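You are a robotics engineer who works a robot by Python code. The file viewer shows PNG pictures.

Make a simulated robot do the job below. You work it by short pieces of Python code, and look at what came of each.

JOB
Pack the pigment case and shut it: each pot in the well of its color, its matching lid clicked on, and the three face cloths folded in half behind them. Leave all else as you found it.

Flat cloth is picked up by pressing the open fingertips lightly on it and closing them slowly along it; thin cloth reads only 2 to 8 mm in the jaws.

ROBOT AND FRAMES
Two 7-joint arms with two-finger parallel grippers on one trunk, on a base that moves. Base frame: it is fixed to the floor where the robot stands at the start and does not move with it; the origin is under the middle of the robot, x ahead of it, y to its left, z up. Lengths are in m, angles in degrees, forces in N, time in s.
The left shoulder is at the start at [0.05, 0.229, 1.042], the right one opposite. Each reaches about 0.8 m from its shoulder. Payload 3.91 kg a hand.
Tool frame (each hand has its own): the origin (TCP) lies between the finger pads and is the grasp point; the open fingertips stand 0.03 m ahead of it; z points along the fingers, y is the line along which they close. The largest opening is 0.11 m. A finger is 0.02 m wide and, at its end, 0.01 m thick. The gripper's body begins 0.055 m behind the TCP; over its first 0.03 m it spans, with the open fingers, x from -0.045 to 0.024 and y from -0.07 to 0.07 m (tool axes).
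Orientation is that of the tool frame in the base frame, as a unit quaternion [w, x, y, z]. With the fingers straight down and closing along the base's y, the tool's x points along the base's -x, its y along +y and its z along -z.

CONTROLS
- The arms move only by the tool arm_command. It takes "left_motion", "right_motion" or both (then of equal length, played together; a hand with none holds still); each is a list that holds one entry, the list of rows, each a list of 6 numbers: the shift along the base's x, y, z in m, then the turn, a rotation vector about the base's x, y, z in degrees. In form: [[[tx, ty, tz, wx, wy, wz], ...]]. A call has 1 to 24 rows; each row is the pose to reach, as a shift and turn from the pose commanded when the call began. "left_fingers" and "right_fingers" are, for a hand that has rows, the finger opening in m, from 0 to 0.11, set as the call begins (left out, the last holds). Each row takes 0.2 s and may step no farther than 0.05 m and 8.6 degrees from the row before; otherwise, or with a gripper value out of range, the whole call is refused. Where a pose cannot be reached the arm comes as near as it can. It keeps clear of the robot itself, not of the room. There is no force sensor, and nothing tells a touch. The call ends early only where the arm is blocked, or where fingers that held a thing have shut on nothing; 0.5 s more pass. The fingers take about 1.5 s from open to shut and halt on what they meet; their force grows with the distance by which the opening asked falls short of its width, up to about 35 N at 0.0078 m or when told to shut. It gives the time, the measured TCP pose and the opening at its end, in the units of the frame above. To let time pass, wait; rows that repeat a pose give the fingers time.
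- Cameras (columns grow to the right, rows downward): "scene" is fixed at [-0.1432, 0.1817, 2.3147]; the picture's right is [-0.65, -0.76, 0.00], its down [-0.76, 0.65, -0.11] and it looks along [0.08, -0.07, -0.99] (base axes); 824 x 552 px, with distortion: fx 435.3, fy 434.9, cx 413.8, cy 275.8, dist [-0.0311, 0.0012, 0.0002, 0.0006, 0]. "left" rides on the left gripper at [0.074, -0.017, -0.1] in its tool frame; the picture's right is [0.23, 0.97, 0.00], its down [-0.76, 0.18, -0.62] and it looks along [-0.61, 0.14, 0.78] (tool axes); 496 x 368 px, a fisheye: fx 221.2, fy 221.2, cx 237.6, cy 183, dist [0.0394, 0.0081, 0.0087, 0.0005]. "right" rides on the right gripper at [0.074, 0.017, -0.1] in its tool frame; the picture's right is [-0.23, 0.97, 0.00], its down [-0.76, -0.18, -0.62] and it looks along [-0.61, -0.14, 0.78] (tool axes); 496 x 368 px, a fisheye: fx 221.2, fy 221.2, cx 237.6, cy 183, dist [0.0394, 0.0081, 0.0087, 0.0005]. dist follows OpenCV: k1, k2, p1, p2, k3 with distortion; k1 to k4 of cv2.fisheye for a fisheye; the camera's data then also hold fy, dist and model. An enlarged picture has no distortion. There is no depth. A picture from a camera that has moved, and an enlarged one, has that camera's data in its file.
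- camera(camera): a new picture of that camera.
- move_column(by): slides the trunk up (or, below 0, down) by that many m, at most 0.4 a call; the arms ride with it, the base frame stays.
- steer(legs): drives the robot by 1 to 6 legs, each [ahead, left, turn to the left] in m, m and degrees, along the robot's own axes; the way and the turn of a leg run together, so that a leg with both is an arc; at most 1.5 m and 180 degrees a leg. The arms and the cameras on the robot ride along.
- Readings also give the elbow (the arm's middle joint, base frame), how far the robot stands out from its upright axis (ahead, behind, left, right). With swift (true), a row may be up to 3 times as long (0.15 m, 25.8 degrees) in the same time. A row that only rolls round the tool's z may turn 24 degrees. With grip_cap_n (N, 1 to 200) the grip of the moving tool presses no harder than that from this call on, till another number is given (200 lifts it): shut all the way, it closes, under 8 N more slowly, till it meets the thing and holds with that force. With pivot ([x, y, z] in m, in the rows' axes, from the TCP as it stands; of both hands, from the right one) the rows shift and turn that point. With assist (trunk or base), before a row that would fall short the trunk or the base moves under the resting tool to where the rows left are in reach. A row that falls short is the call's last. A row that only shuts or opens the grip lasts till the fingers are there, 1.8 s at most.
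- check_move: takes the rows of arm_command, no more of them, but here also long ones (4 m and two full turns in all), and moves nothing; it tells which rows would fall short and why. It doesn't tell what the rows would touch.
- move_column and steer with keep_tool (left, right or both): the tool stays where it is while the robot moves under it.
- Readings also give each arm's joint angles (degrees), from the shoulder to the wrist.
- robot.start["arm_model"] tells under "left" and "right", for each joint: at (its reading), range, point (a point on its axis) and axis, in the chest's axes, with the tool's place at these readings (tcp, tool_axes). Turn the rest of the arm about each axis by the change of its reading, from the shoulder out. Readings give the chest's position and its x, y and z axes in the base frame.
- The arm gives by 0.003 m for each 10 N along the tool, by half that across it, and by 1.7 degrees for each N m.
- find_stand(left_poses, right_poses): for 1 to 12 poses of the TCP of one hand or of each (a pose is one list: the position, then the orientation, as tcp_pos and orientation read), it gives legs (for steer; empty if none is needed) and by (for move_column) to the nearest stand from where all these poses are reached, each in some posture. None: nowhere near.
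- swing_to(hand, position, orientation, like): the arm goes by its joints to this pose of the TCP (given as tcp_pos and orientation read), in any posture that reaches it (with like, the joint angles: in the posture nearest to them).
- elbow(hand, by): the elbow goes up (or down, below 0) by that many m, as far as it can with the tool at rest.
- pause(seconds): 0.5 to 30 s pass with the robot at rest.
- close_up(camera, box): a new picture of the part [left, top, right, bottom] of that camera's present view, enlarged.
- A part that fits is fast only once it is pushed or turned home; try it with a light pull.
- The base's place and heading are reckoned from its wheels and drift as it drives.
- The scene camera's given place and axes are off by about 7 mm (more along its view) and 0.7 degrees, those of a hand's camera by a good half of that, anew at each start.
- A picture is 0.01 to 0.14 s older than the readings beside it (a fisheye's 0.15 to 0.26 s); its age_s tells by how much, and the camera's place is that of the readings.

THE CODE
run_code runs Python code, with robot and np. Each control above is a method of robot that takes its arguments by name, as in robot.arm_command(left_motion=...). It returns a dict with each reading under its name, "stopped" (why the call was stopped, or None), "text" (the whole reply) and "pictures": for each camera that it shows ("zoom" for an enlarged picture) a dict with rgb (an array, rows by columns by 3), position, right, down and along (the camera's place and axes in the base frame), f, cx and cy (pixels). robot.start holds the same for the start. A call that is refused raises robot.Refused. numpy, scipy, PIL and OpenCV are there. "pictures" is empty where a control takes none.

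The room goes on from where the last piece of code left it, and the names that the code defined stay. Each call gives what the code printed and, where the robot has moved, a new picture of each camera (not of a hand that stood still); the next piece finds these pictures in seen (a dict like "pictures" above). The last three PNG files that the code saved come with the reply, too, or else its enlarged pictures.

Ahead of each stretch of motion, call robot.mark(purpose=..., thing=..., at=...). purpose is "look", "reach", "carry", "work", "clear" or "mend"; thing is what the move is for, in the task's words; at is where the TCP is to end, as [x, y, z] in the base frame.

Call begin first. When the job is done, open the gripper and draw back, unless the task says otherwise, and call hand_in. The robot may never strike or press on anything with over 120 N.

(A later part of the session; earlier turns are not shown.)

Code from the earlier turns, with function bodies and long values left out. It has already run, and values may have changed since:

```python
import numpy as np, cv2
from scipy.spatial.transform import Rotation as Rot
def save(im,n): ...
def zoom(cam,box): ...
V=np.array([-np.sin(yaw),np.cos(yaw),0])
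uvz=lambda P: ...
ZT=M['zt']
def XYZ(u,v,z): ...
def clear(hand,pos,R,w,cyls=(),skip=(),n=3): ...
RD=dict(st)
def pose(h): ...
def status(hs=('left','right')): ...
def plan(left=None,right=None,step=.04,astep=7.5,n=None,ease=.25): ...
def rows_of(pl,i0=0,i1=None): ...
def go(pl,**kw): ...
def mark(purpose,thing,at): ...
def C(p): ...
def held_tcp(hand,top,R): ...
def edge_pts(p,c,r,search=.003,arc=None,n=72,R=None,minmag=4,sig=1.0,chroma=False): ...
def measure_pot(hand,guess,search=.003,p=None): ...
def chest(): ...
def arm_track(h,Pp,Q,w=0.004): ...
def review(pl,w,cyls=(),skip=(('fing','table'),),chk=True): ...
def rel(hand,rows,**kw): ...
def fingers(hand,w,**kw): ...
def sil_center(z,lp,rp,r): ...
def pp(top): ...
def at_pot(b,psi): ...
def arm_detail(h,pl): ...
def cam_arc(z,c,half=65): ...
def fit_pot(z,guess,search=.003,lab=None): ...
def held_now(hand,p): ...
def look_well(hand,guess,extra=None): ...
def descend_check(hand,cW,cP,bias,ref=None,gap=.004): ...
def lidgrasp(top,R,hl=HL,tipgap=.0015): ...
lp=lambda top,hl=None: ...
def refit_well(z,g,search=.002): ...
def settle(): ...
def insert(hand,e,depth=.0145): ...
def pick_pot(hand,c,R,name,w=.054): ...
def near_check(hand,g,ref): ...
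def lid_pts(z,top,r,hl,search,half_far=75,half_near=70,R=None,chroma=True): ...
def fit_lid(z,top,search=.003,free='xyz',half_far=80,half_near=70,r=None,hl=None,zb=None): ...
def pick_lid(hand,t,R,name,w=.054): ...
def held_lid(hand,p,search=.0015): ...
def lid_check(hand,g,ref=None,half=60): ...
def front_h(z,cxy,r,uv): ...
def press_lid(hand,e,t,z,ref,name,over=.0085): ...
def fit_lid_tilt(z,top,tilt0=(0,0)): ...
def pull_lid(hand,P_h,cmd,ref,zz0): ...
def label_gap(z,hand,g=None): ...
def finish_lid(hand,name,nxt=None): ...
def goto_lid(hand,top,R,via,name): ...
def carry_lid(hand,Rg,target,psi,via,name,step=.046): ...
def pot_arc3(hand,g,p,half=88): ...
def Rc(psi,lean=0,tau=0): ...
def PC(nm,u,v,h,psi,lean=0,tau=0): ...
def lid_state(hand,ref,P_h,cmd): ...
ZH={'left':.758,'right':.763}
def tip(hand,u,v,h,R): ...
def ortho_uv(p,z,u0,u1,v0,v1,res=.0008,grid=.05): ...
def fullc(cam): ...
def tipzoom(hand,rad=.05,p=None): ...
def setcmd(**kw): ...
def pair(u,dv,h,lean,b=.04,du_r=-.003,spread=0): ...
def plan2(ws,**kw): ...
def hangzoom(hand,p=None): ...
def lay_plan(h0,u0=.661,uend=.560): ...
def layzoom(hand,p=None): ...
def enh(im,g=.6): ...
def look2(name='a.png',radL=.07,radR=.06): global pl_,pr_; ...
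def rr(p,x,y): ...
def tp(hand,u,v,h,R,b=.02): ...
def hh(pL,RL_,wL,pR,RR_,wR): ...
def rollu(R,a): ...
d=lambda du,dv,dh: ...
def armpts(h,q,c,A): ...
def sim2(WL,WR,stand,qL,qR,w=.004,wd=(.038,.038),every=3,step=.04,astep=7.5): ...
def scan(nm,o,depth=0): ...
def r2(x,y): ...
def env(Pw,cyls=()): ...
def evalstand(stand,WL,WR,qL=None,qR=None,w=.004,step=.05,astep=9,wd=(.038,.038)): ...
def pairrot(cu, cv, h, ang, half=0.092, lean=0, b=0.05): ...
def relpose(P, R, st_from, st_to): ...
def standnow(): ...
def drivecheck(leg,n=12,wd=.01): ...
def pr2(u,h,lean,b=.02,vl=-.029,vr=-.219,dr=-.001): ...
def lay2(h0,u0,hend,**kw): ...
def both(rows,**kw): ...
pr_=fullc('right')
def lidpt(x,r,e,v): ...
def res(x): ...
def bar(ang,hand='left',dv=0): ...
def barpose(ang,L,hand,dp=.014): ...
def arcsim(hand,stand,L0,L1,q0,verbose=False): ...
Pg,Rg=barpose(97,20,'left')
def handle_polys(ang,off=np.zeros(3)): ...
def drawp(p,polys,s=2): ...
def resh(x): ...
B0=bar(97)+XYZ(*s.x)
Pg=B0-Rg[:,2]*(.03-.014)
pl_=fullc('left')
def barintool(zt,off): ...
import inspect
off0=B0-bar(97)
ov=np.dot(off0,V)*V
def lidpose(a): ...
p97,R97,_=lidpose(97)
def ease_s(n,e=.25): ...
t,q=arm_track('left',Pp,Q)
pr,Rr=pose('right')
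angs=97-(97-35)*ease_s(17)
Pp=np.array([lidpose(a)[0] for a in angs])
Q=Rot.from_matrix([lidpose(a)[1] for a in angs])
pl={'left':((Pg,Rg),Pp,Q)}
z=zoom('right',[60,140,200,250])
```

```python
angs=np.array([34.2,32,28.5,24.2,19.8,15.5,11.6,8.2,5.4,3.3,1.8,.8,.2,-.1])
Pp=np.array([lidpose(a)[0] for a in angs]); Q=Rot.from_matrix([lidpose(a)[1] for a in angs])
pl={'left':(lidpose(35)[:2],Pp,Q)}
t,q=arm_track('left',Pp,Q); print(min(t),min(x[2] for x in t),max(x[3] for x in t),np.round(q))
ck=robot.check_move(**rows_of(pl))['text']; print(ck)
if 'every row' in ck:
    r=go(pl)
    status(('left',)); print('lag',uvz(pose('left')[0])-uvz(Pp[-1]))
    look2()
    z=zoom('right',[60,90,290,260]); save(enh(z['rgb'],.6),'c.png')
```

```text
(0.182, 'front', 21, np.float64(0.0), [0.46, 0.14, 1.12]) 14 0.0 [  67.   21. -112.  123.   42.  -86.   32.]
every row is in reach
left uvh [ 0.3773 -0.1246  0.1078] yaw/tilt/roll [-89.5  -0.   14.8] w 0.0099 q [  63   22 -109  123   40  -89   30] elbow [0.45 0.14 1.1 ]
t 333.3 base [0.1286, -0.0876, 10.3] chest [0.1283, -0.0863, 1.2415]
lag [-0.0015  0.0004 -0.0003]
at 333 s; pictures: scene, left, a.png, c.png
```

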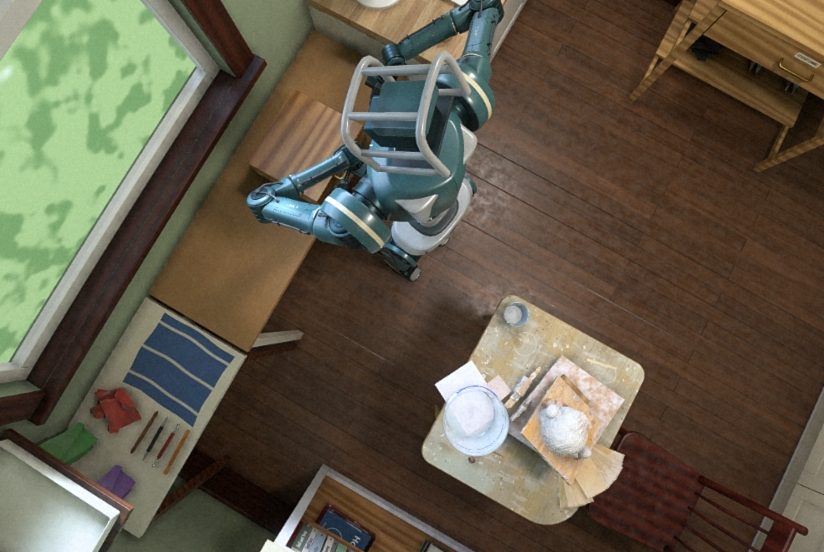

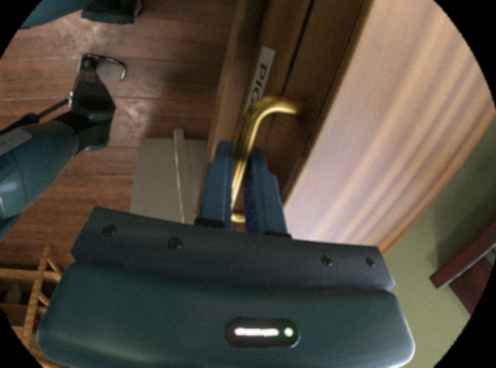

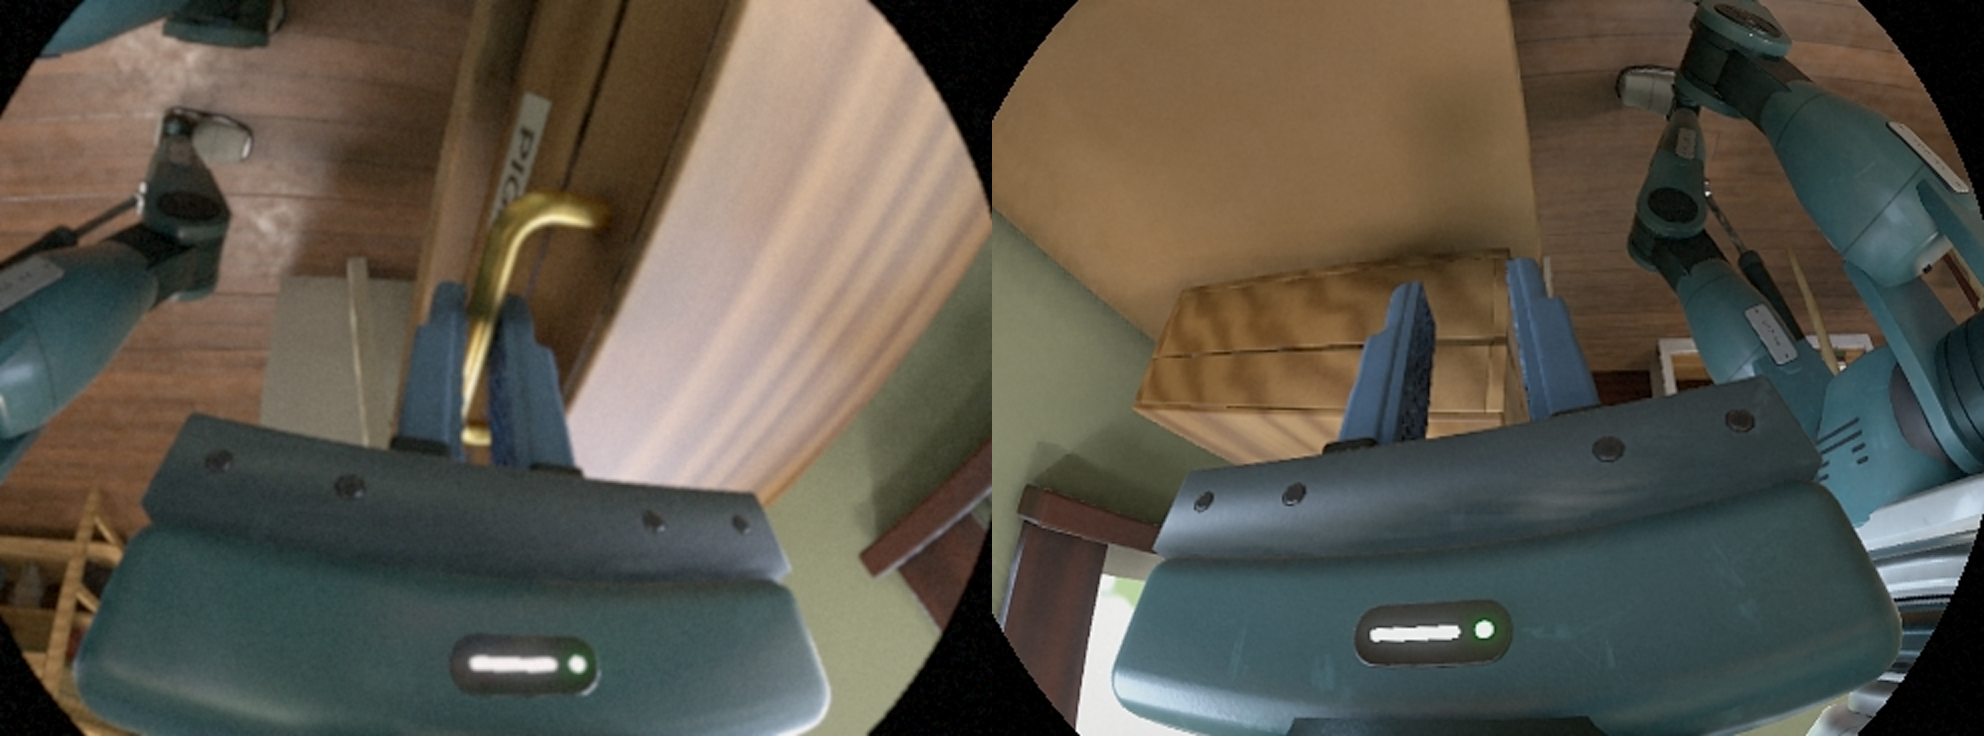

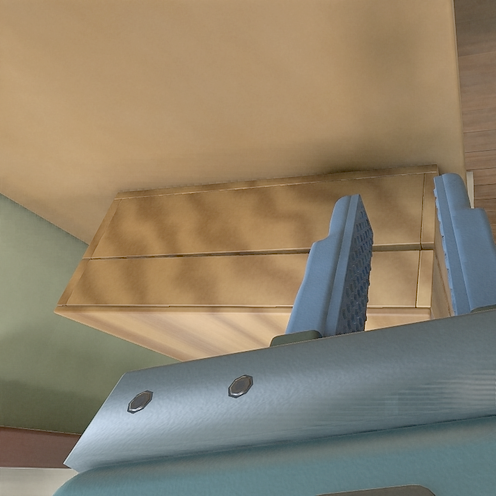

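```python
z1=zoom('right',[205,140,275,210]); z2=zoom('right',[65,145,135,215]); z3=zoom('left',[230,0,350,120]); z4=zoom('left',[190,110,320,240])
ims=[cv2.resize(enh(z['rgb'],.6),(490,490)) for z in (z1,z2,z3,z4)]
save(np.hstack(ims),'c.png')
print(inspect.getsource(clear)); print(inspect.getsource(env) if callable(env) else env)
```

```text
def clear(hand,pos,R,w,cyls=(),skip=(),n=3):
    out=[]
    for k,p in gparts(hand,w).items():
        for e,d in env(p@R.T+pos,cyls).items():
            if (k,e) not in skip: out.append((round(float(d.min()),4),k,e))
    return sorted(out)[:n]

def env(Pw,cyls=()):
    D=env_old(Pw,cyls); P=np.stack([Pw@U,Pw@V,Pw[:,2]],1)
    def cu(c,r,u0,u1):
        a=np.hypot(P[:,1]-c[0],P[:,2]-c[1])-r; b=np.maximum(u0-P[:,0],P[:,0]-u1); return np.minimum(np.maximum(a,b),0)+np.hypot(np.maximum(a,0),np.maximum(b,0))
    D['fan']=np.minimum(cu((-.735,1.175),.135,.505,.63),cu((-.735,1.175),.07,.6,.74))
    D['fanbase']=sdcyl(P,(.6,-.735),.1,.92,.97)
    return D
at 333 s; pictures: c.png
```

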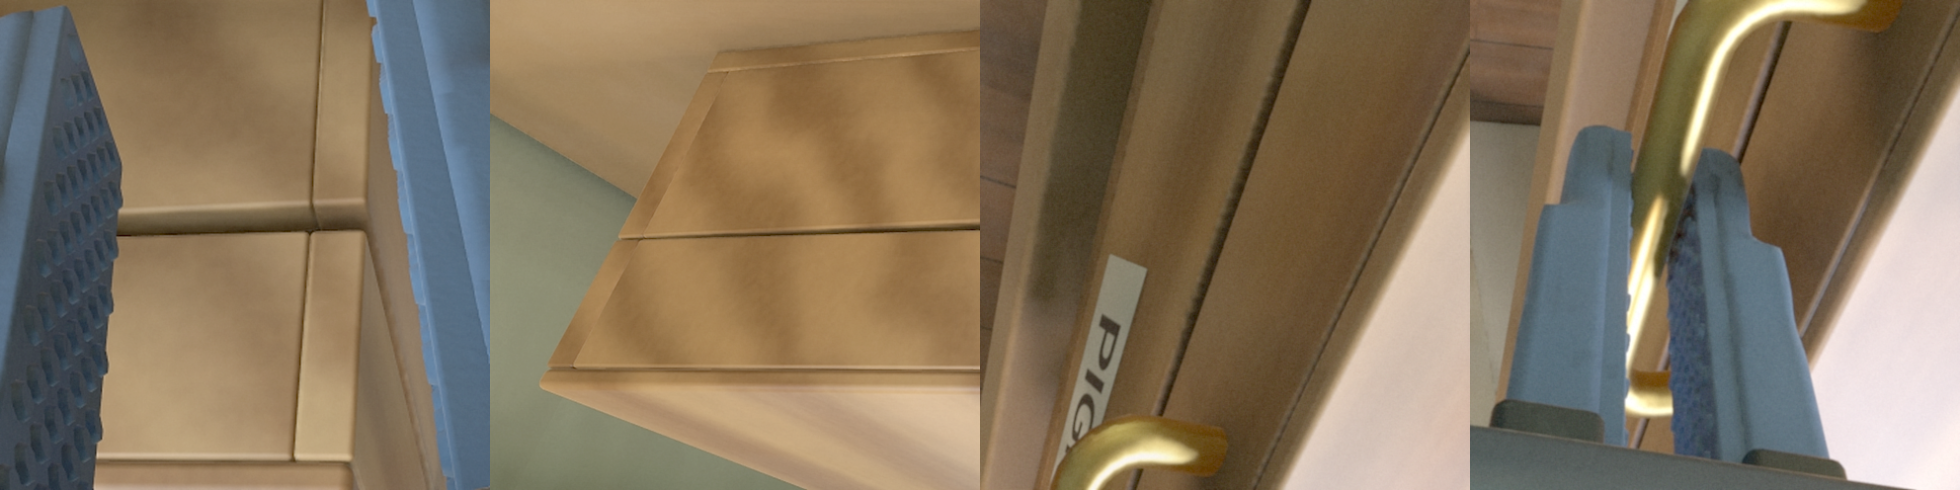

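```python
pc=lidpose(-.1)[0]
mark('work','pigment case lid',pc+d(0,0,-.005))
rel('left',[d(0,0,-.0025),d(.0003,0,-.005)])
status(('left',))
z1=zoom('right',[205,140,275,210]); z2=zoom('right',[65,145,135,215]); z3=zoom('left',[230,0,350,120]); z4=zoom('left',[190,110,320,240])
ims=[cv2.resize(enh(z['rgb'],.6),(490,490)) for z in (z1,z2,z3,z4)]
save(np.hstack(ims),'c.png')
```

```text
left uvh [ 0.377  -0.1244  0.1039] yaw/tilt/roll [-89.4   0.1  14.8] w 0.0099 q [  63   22 -109  122   40  -88   30] elbow [0.45 0.14 1.1 ]
t 334.0 base [0.1285, -0.0876, 10.3] chest [0.1279, -0.0865, 1.2416]
at 334 s; pictures: scene, left, c.png
```

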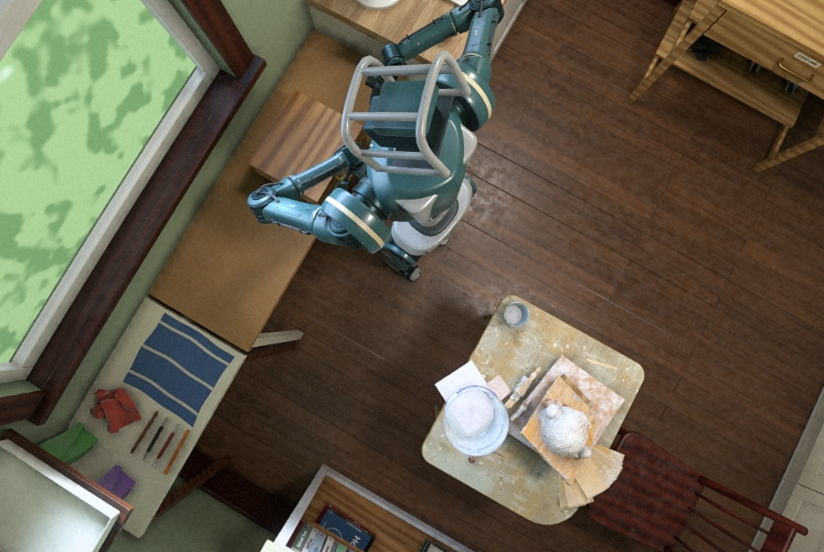

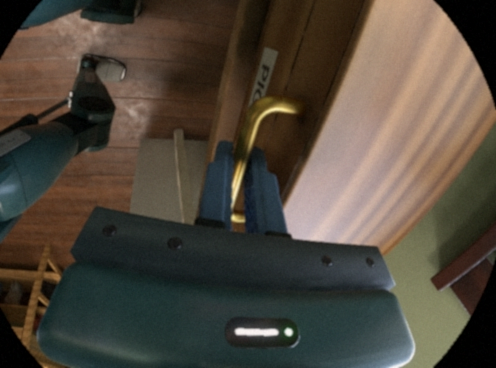

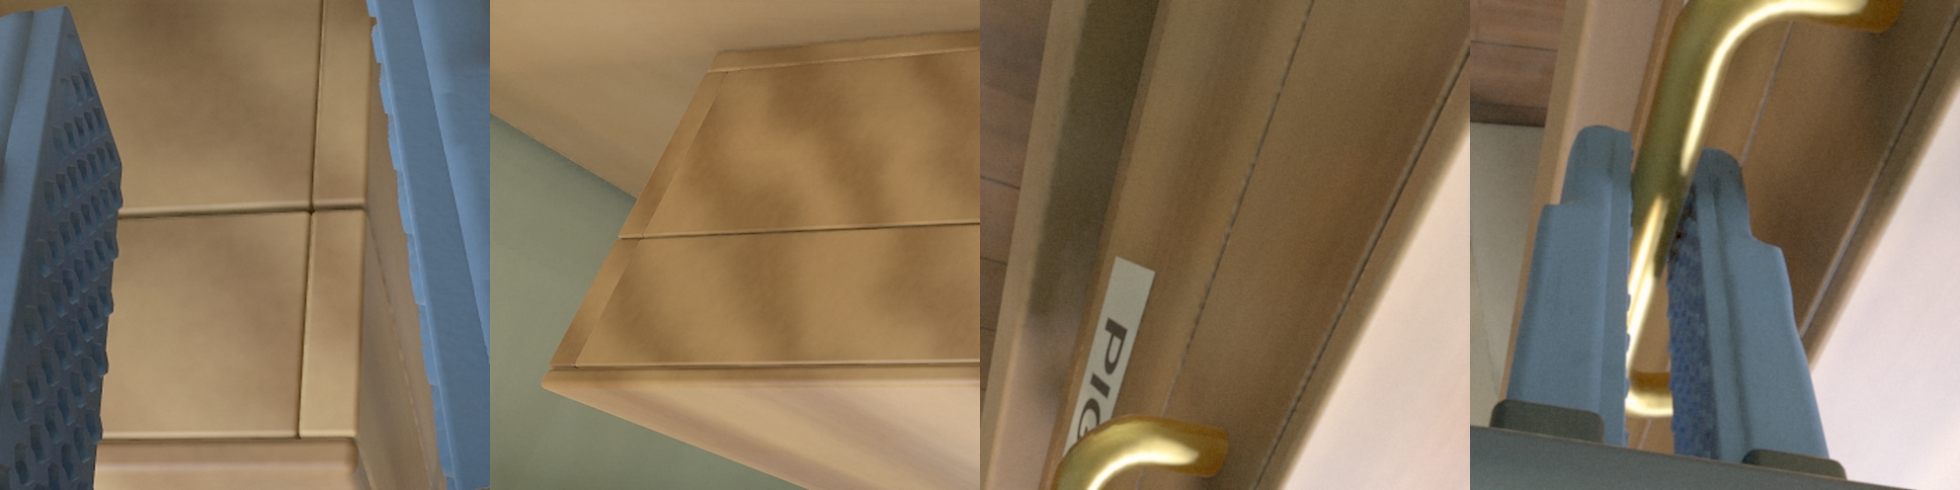

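```python
LIDANG=0
p0,R0=pose('left'); pr,Rr=pose('right')
pA=p0-R0[:,2]*.045
pB=tp('left',.375,-.02,.23,Rc(-90,10),0) if False else XYZ(.375,-.03,ZT+.25)
RB=Rc(-90,12)
prB=pr+d(-.01,-.01,.07)
pl=plan(left=[(pA,R0),(pB,RB)],right=[(prB,Rr)],step=.035)
review(pl,{'left':.018,'right':.028},chk=True)
review(pl,{'left':.06,'right':.06},chk=False)
print(np.round([uvz(p)-[0,0,ZT] for p in pl['left'][1]],3))
```

```text
left 7 rows; hand [((0.0127, 'fing', 'lid'), 0), ((0.0181, 'fing', 'lid'), 1)] | arm (0.147, 'lid', 20, np.float64(0.0), [0.45, 0.14, 1.11]) min joint margin 0 max err 0.0479 q end [ 82  44 -97 144  65 -93  24]
right 7 rows; hand [((0.0555, 'cam', 'cab'), 0), ((0.0598, 'cam', 'cab'), 1)] | arm (0.128, 'cab', 23, np.float64(0.0), [0.18, -0.65, 1.17]) min joint margin 15 max err 0.0 q end [ 65  73 -84 129  82 -58 -48]
left hand would fall short: row 6, 7 (row 6: joint 4 at its end (1 is at the shoulder); short by 0.027 m and 0.0 degrees; the last pose is in reach with the trunk moved by -0.2 m; with assist the robot looks for a place from which the rows are in reach)
left 7 rows; hand [((-0.0076, 'fing', 'lid'), 0), ((0.0065, 'fing', 'lid'), 1)] | arm (0.147, 'lid', 20, np.float64(0.0), [0.45, 0.14, 1.11]) min joint margin 0 max err 0.0479 q end [ 82  44 -97 144  65 -93  24]
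right 7 rows; hand [((0.0555, 'cam', 'cab'), 0), ((0.0598, 'cam', 'cab'), 1)] | arm (0.128, 'cab', 23, np.float64(0.0), [0.18, -0.65, 1.17]) min joint margin 15 max err 0.0 q end [ 65  73 -84 129  82 -58 -48]
[[ 0.375 -0.124  0.113]
 [ 0.369 -0.119  0.141]
 [ 0.368 -0.102  0.171]
 [ 0.37  -0.079  0.196]
 [ 0.372 -0.056  0.222]
 [ 0.374 -0.037  0.243]
 [ 0.375 -0.03   0.25 ]]
at 334 s; pictures: scene
```

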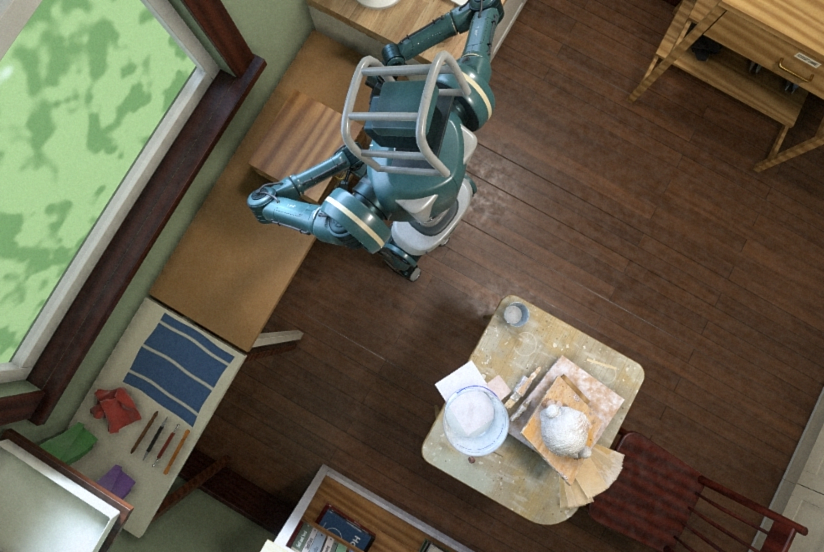

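```python
pA=p0-R0[:,2]*.07
pB=XYZ(.39,-.125,ZT+.245)
pl=plan(left=[(pA,R0),(pB,R0)],step=.035); review(pl,.018)
ck=robot.check_move(**rows_of(pl))['text']
if 'every row' in ck:
    mark('clear','pigment case lid',pB)
    fingers('left',.018)
    status(('left',))
    if RD['left_width']>.015:
        ax=-R0[:,2]
        rel('left',[ax*.008,ax*.026,ax*.05,ax*.07])
        pl=plan(left=[(pB,R0)],right=[(prB,Rr)],step=.03)
        go(pl,left_fingers=.07,right_fingers=.07)
        status()
        look2()
```

```text
left 6 rows; hand [((0.013, 'fing', 'lid'), 0), ((0.0206, 'fing', 'lid'), 1)] | arm (0.148, 'lid', 20, np.float64(0.0), [0.45, 0.14, 1.11]) min joint margin 10 max err 0.0 q end [ 81  22 -96 134  65 -97  31]
every row is in reach
left uvh [ 0.3794 -0.1241  0.1028] yaw/tilt/roll [-89.9   0.1  14.8] w 0.0178 q [  63   22 -109  122   40  -88   29] elbow [0.45 0.15 1.1 ]
t 334.5 base [0.1286, -0.0876, 10.3] chest [0.1284, -0.0862, 1.2415]
left uvh [ 0.3898 -0.1247  0.2445] yaw/tilt/roll [-89.9   0.   15. ] w 0.0704 q [ 80  22 -95 134  64 -98  31] elbow [0.48 0.14 1.19]
right uvh [ 0.3953 -0.3861  0.2095] yaw/tilt/roll [ 90.2  22.5 -10.1] w 0.0702 q [ 68  73 -88 129  82 -57 -48] elbow [ 0.15 -0.66  1.2 ]
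t 337.1 base [0.1286, -0.0876, 10.3] chest [0.1286, -0.0862, 1.2421]
at 337 s; pictures: scene, right, left, a.png
```

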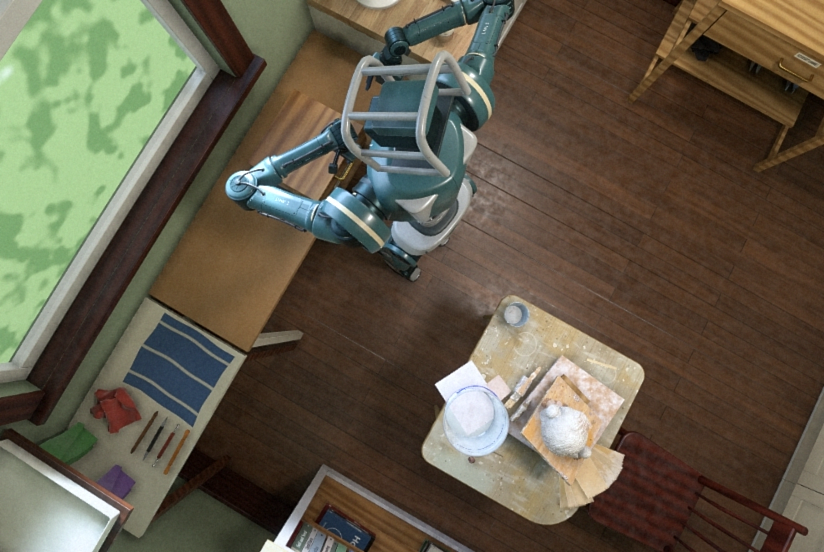

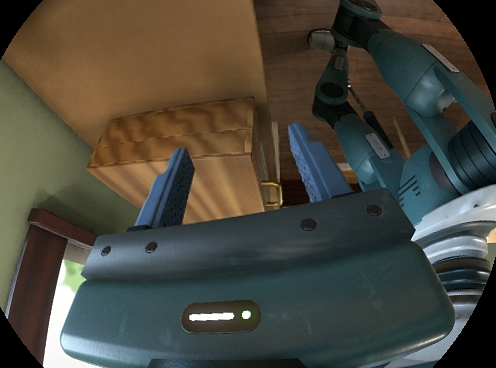

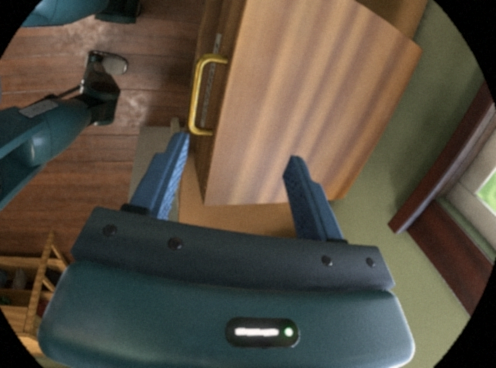

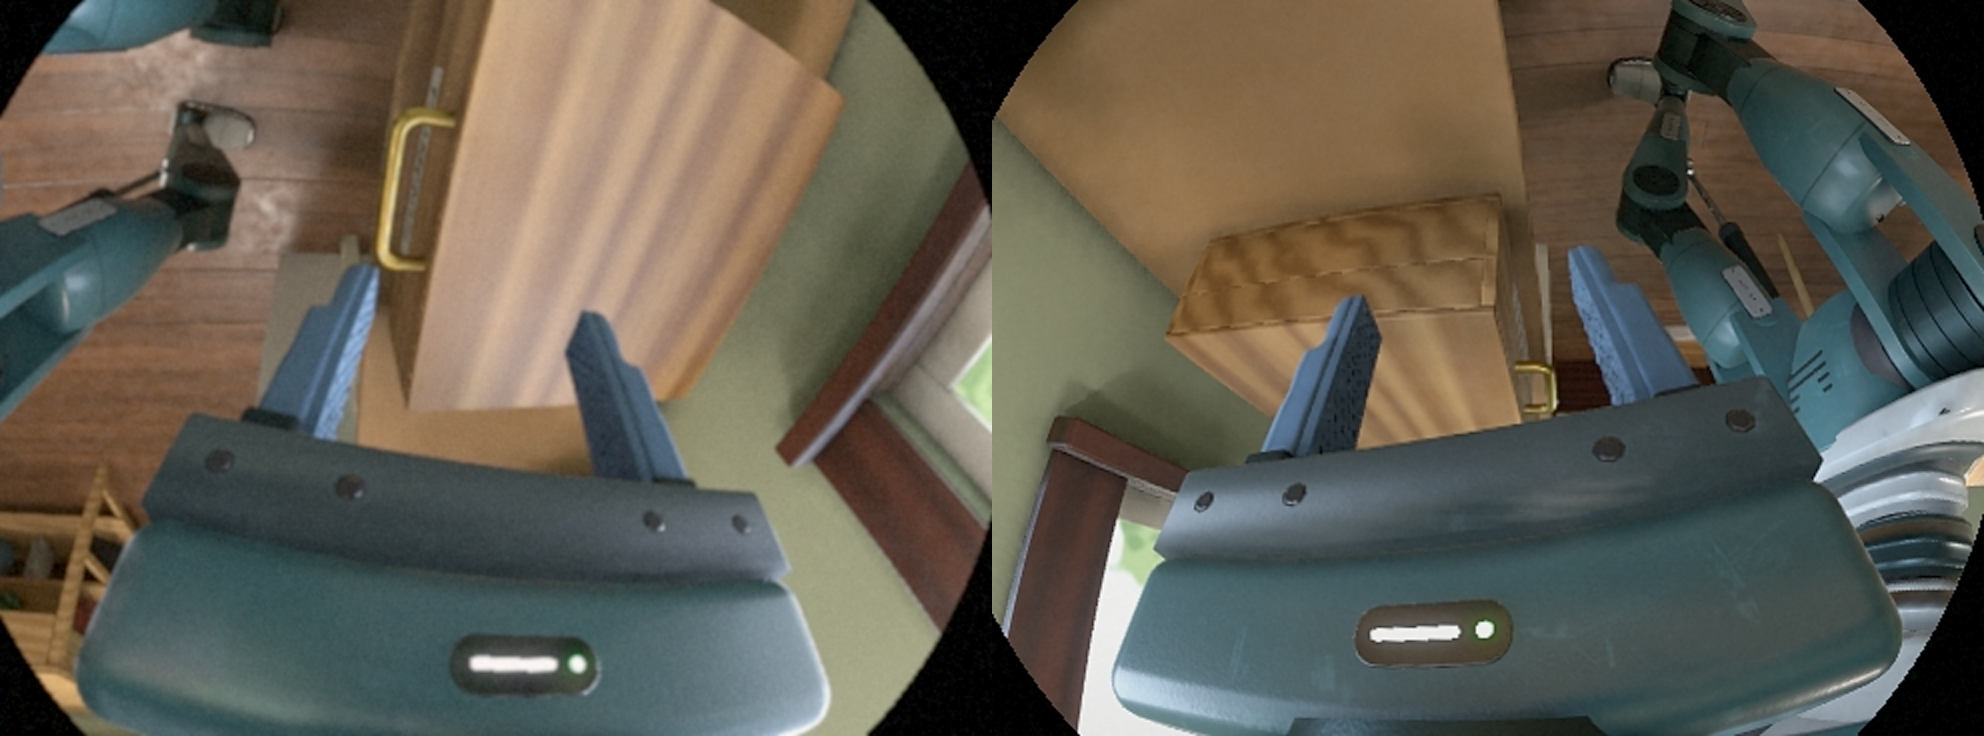

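```python
z1=zoom('right',[205,90,275,160]); z2=zoom('right',[80,100,150,170]); z3=zoom('left',[170,20,290,140])
save(np.hstack([cv2.resize(enh(z['rgb'],.6),(490,490)) for z in (z1,z2,z3)]),'c.png')
s0=robot.start['pictures']['scene']['rgb']; s1=robot.camera(camera='scene')['pictures']['scene']['rgb']
save(np.hstack([s0,s1]),'b.png')
df=np.abs(cv2.GaussianBlur(s0,(0,0),1).astype(float)/s0.mean()-cv2.GaussianBlur(s1,(0,0),1).astype(float)/s1.mean()).max(2)
save(np.repeat(np.clip(df*400,0,255).astype(np.uint8)[...,None],3,2),'d.png')
```

```text
at 337 s; pictures: c.png, b.png, d.png
```

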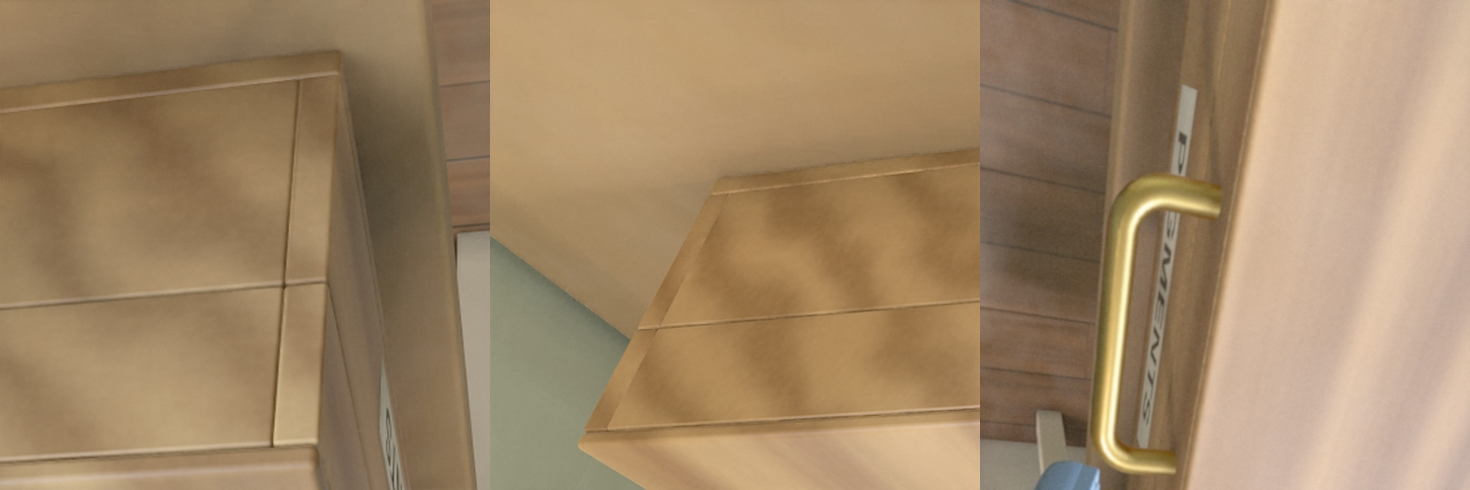

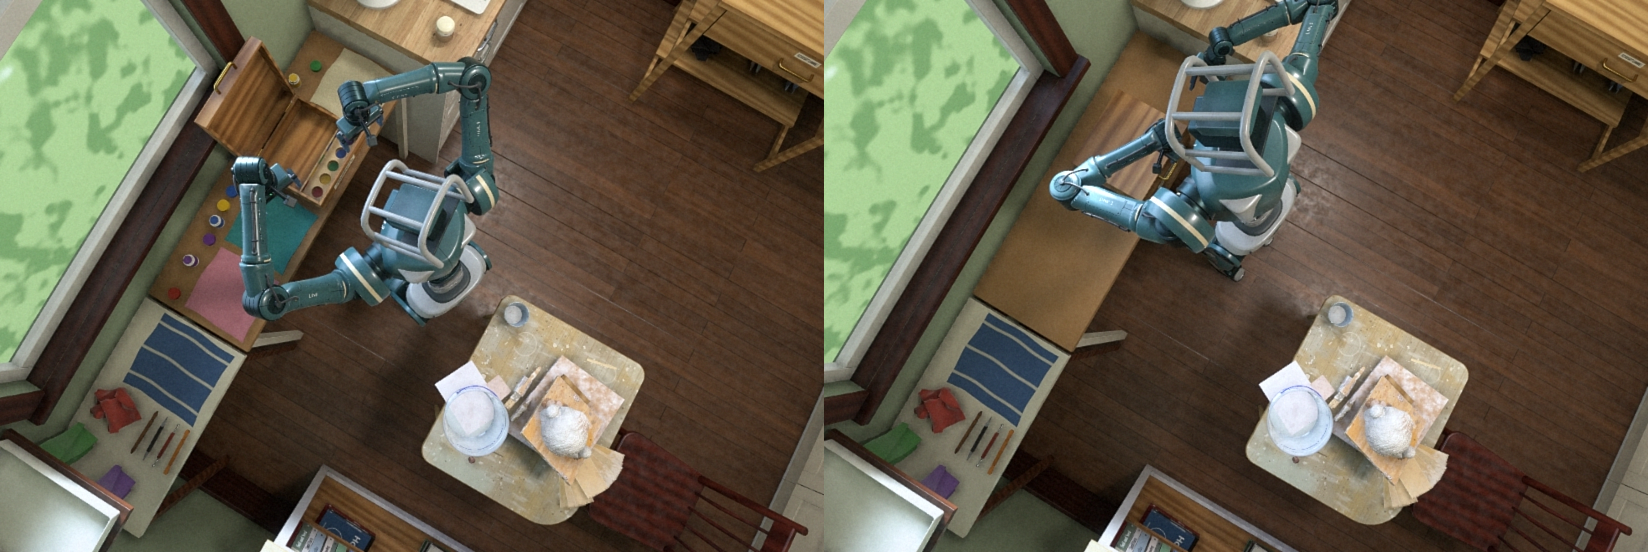

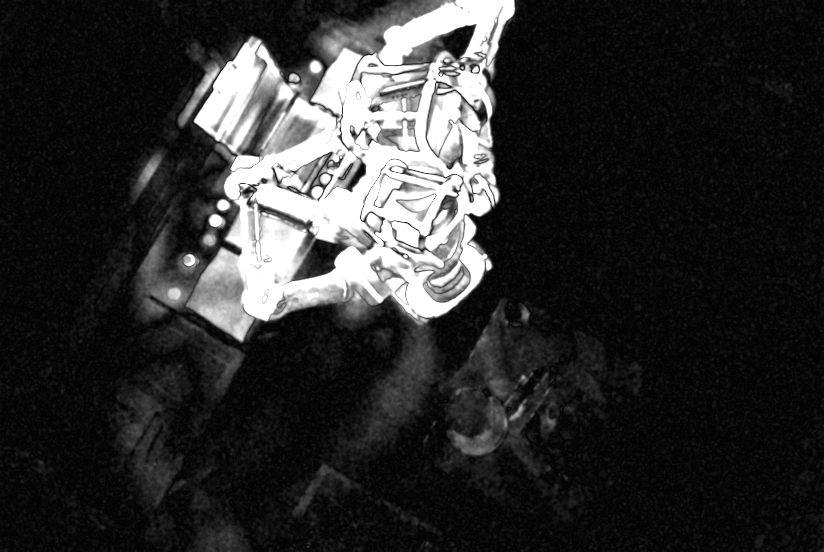

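Request:
hand_in()

```text
Handed in.
```

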